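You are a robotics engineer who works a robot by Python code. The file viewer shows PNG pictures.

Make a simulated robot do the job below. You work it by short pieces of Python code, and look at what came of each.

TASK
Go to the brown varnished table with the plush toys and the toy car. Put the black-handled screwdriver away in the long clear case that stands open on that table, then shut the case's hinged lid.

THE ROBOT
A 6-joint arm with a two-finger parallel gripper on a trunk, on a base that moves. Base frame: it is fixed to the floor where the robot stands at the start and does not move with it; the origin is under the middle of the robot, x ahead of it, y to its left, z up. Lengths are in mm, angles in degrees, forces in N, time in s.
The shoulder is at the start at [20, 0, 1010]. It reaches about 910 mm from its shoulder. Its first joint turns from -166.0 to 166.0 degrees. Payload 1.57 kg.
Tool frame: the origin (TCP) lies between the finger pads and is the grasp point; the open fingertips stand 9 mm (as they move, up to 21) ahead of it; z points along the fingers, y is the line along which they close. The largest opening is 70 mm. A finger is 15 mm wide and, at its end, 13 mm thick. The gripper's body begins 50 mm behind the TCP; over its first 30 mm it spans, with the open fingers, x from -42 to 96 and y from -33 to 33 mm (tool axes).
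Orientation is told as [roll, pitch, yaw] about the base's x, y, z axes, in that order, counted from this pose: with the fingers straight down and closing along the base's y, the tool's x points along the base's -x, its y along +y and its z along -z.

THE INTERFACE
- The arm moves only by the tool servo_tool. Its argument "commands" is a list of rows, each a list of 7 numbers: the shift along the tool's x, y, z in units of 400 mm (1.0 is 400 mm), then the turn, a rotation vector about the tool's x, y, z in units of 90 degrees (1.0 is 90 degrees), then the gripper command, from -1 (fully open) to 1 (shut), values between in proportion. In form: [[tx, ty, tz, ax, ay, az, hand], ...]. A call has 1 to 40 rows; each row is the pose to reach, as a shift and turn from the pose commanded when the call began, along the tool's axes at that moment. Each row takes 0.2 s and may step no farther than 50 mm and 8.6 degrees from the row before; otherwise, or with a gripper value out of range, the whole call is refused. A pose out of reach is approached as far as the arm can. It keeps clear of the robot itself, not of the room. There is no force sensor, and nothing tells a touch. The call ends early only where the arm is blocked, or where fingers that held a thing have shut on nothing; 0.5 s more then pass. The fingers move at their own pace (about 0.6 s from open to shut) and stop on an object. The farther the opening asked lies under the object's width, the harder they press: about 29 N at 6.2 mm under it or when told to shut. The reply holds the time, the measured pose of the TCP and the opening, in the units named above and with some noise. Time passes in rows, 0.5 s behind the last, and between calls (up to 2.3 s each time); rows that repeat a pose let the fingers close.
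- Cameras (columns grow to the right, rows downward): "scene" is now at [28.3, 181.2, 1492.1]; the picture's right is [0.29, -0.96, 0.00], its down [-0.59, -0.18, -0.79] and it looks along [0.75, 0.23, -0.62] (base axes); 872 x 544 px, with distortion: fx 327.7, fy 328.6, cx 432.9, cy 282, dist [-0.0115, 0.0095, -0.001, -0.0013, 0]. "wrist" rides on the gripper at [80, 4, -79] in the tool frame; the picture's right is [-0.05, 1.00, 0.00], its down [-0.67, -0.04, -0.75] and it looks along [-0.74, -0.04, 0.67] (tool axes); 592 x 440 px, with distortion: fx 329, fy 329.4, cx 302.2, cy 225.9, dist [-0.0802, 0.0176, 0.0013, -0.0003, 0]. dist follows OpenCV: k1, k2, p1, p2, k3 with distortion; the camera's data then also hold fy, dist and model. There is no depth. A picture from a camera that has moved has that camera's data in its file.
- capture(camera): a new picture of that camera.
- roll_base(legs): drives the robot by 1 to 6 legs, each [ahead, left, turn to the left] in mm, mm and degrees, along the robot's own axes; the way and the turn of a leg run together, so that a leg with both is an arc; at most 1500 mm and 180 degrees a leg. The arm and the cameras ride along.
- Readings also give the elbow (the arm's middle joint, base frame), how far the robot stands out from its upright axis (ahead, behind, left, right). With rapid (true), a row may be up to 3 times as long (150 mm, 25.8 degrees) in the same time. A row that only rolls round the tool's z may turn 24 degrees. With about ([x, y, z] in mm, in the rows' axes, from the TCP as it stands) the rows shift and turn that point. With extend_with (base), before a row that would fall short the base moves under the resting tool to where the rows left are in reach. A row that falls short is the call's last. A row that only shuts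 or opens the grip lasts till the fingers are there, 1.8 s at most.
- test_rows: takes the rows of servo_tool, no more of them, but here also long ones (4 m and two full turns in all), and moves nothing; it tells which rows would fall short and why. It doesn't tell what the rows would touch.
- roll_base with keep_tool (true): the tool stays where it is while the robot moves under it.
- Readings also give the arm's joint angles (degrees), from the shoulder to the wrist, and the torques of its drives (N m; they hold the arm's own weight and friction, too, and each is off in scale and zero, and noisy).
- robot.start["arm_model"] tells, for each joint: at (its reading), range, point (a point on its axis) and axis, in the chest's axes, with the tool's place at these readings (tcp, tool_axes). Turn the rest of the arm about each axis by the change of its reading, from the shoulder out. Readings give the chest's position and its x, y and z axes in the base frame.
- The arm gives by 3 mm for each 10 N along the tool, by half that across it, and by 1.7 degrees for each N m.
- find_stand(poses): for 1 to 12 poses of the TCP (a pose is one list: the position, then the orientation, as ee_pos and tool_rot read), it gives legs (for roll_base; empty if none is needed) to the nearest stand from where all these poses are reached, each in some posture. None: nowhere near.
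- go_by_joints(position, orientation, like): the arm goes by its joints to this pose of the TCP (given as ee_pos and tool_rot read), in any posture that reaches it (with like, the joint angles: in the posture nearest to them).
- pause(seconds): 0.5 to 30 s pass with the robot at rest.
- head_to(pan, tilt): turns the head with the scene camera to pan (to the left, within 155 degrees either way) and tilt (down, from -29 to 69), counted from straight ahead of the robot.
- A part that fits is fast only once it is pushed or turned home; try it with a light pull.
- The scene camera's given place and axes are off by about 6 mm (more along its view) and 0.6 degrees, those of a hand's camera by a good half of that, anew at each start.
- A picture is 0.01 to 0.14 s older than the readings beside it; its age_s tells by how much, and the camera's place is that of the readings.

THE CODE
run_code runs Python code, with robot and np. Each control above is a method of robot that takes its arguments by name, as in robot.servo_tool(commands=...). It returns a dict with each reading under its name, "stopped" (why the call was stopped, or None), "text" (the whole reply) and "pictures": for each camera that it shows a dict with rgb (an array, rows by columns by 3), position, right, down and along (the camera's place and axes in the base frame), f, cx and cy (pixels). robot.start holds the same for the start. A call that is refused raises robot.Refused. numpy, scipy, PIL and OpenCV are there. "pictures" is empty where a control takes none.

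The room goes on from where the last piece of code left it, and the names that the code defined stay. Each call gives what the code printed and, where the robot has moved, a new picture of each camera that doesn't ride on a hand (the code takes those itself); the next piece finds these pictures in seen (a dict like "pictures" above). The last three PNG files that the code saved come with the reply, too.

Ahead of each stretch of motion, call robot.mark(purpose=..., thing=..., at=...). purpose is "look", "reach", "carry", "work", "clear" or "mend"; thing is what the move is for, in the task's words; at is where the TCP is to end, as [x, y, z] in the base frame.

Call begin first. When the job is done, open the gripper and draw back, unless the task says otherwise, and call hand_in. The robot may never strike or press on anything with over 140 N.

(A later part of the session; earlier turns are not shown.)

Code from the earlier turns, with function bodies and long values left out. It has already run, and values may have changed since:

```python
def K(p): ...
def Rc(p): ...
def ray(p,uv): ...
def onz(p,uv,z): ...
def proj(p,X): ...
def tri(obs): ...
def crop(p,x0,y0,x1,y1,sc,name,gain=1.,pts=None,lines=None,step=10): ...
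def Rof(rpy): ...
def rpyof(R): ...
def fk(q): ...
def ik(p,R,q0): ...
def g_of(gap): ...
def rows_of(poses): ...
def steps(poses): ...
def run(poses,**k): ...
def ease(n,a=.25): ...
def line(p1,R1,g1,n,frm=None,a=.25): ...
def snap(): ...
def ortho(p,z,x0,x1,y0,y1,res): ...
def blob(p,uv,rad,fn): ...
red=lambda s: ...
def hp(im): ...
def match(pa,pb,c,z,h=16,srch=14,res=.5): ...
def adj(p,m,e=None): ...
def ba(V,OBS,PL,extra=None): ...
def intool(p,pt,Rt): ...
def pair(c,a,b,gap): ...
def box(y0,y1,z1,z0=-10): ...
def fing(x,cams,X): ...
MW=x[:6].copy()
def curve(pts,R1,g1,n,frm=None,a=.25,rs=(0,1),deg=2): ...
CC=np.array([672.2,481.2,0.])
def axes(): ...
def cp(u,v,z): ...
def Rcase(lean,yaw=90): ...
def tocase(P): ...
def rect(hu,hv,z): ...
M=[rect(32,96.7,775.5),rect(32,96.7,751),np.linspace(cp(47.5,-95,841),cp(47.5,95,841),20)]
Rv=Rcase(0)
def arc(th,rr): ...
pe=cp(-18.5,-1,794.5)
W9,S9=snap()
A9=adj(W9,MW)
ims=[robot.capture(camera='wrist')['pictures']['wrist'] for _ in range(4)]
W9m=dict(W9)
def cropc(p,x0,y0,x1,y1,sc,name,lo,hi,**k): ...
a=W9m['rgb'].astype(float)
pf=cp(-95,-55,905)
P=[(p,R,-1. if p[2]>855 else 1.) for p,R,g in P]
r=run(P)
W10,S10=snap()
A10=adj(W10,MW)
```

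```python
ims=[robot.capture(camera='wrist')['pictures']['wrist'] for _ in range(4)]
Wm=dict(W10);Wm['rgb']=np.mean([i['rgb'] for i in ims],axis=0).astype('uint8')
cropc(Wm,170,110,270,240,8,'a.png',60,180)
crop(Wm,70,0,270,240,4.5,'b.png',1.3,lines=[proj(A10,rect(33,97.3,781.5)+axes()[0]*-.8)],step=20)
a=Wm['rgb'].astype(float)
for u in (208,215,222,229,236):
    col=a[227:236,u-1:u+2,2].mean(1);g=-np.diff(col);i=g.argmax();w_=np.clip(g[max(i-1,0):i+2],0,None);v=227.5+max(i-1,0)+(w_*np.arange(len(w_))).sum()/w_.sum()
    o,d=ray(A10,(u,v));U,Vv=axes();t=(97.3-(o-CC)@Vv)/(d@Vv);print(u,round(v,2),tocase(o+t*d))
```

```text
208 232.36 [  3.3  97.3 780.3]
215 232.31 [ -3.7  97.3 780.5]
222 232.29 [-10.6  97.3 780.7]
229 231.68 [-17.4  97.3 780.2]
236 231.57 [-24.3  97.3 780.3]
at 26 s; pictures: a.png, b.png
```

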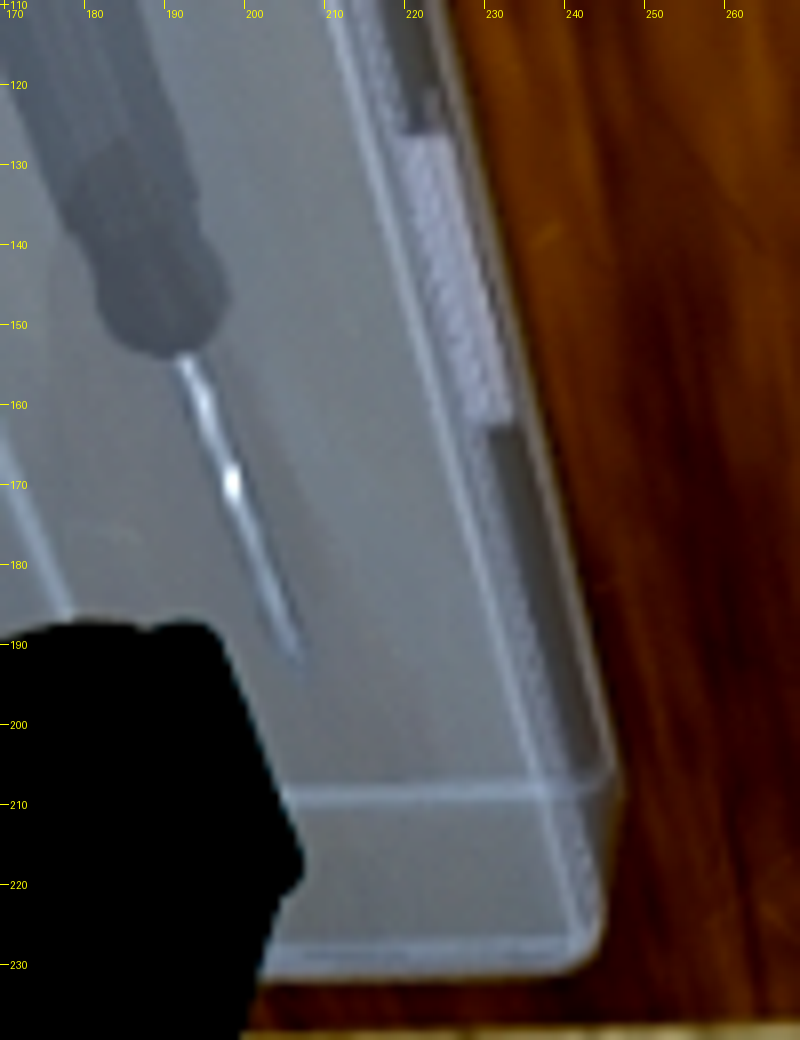

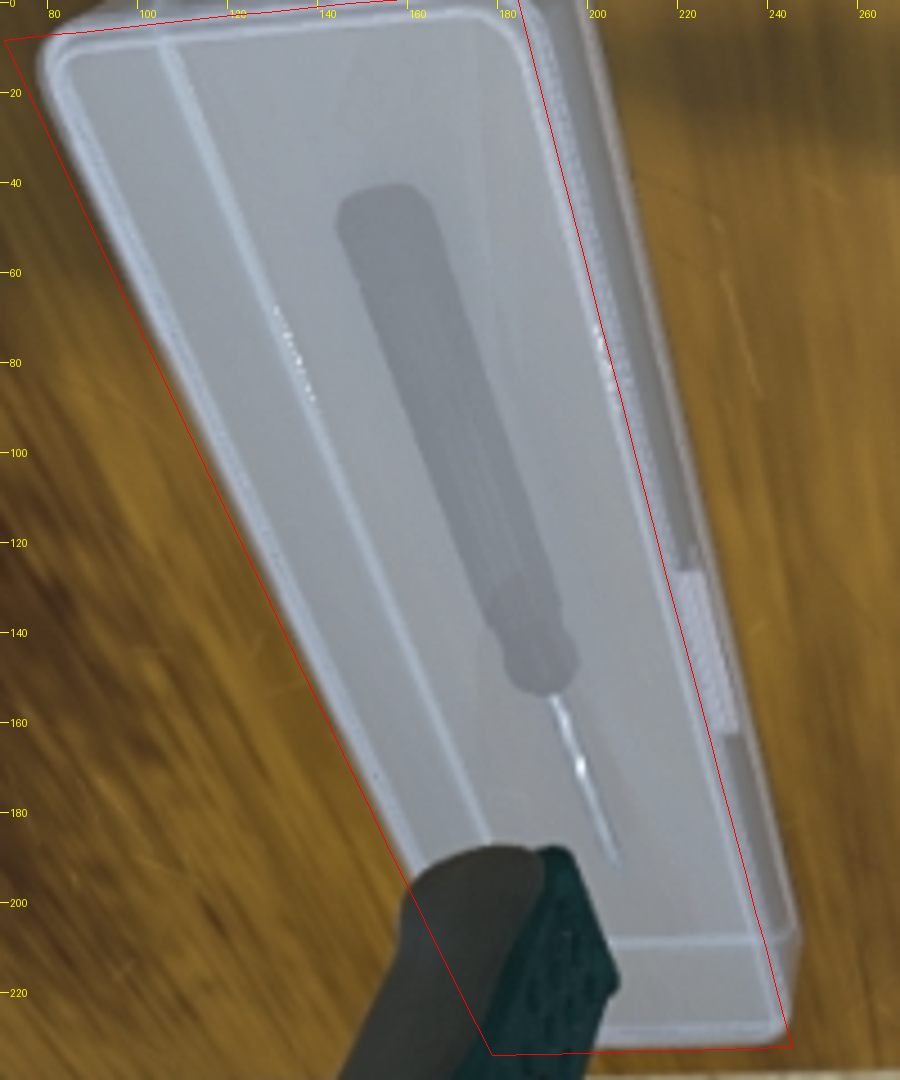

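Request:
hand_in()

```text
Handed in.
```

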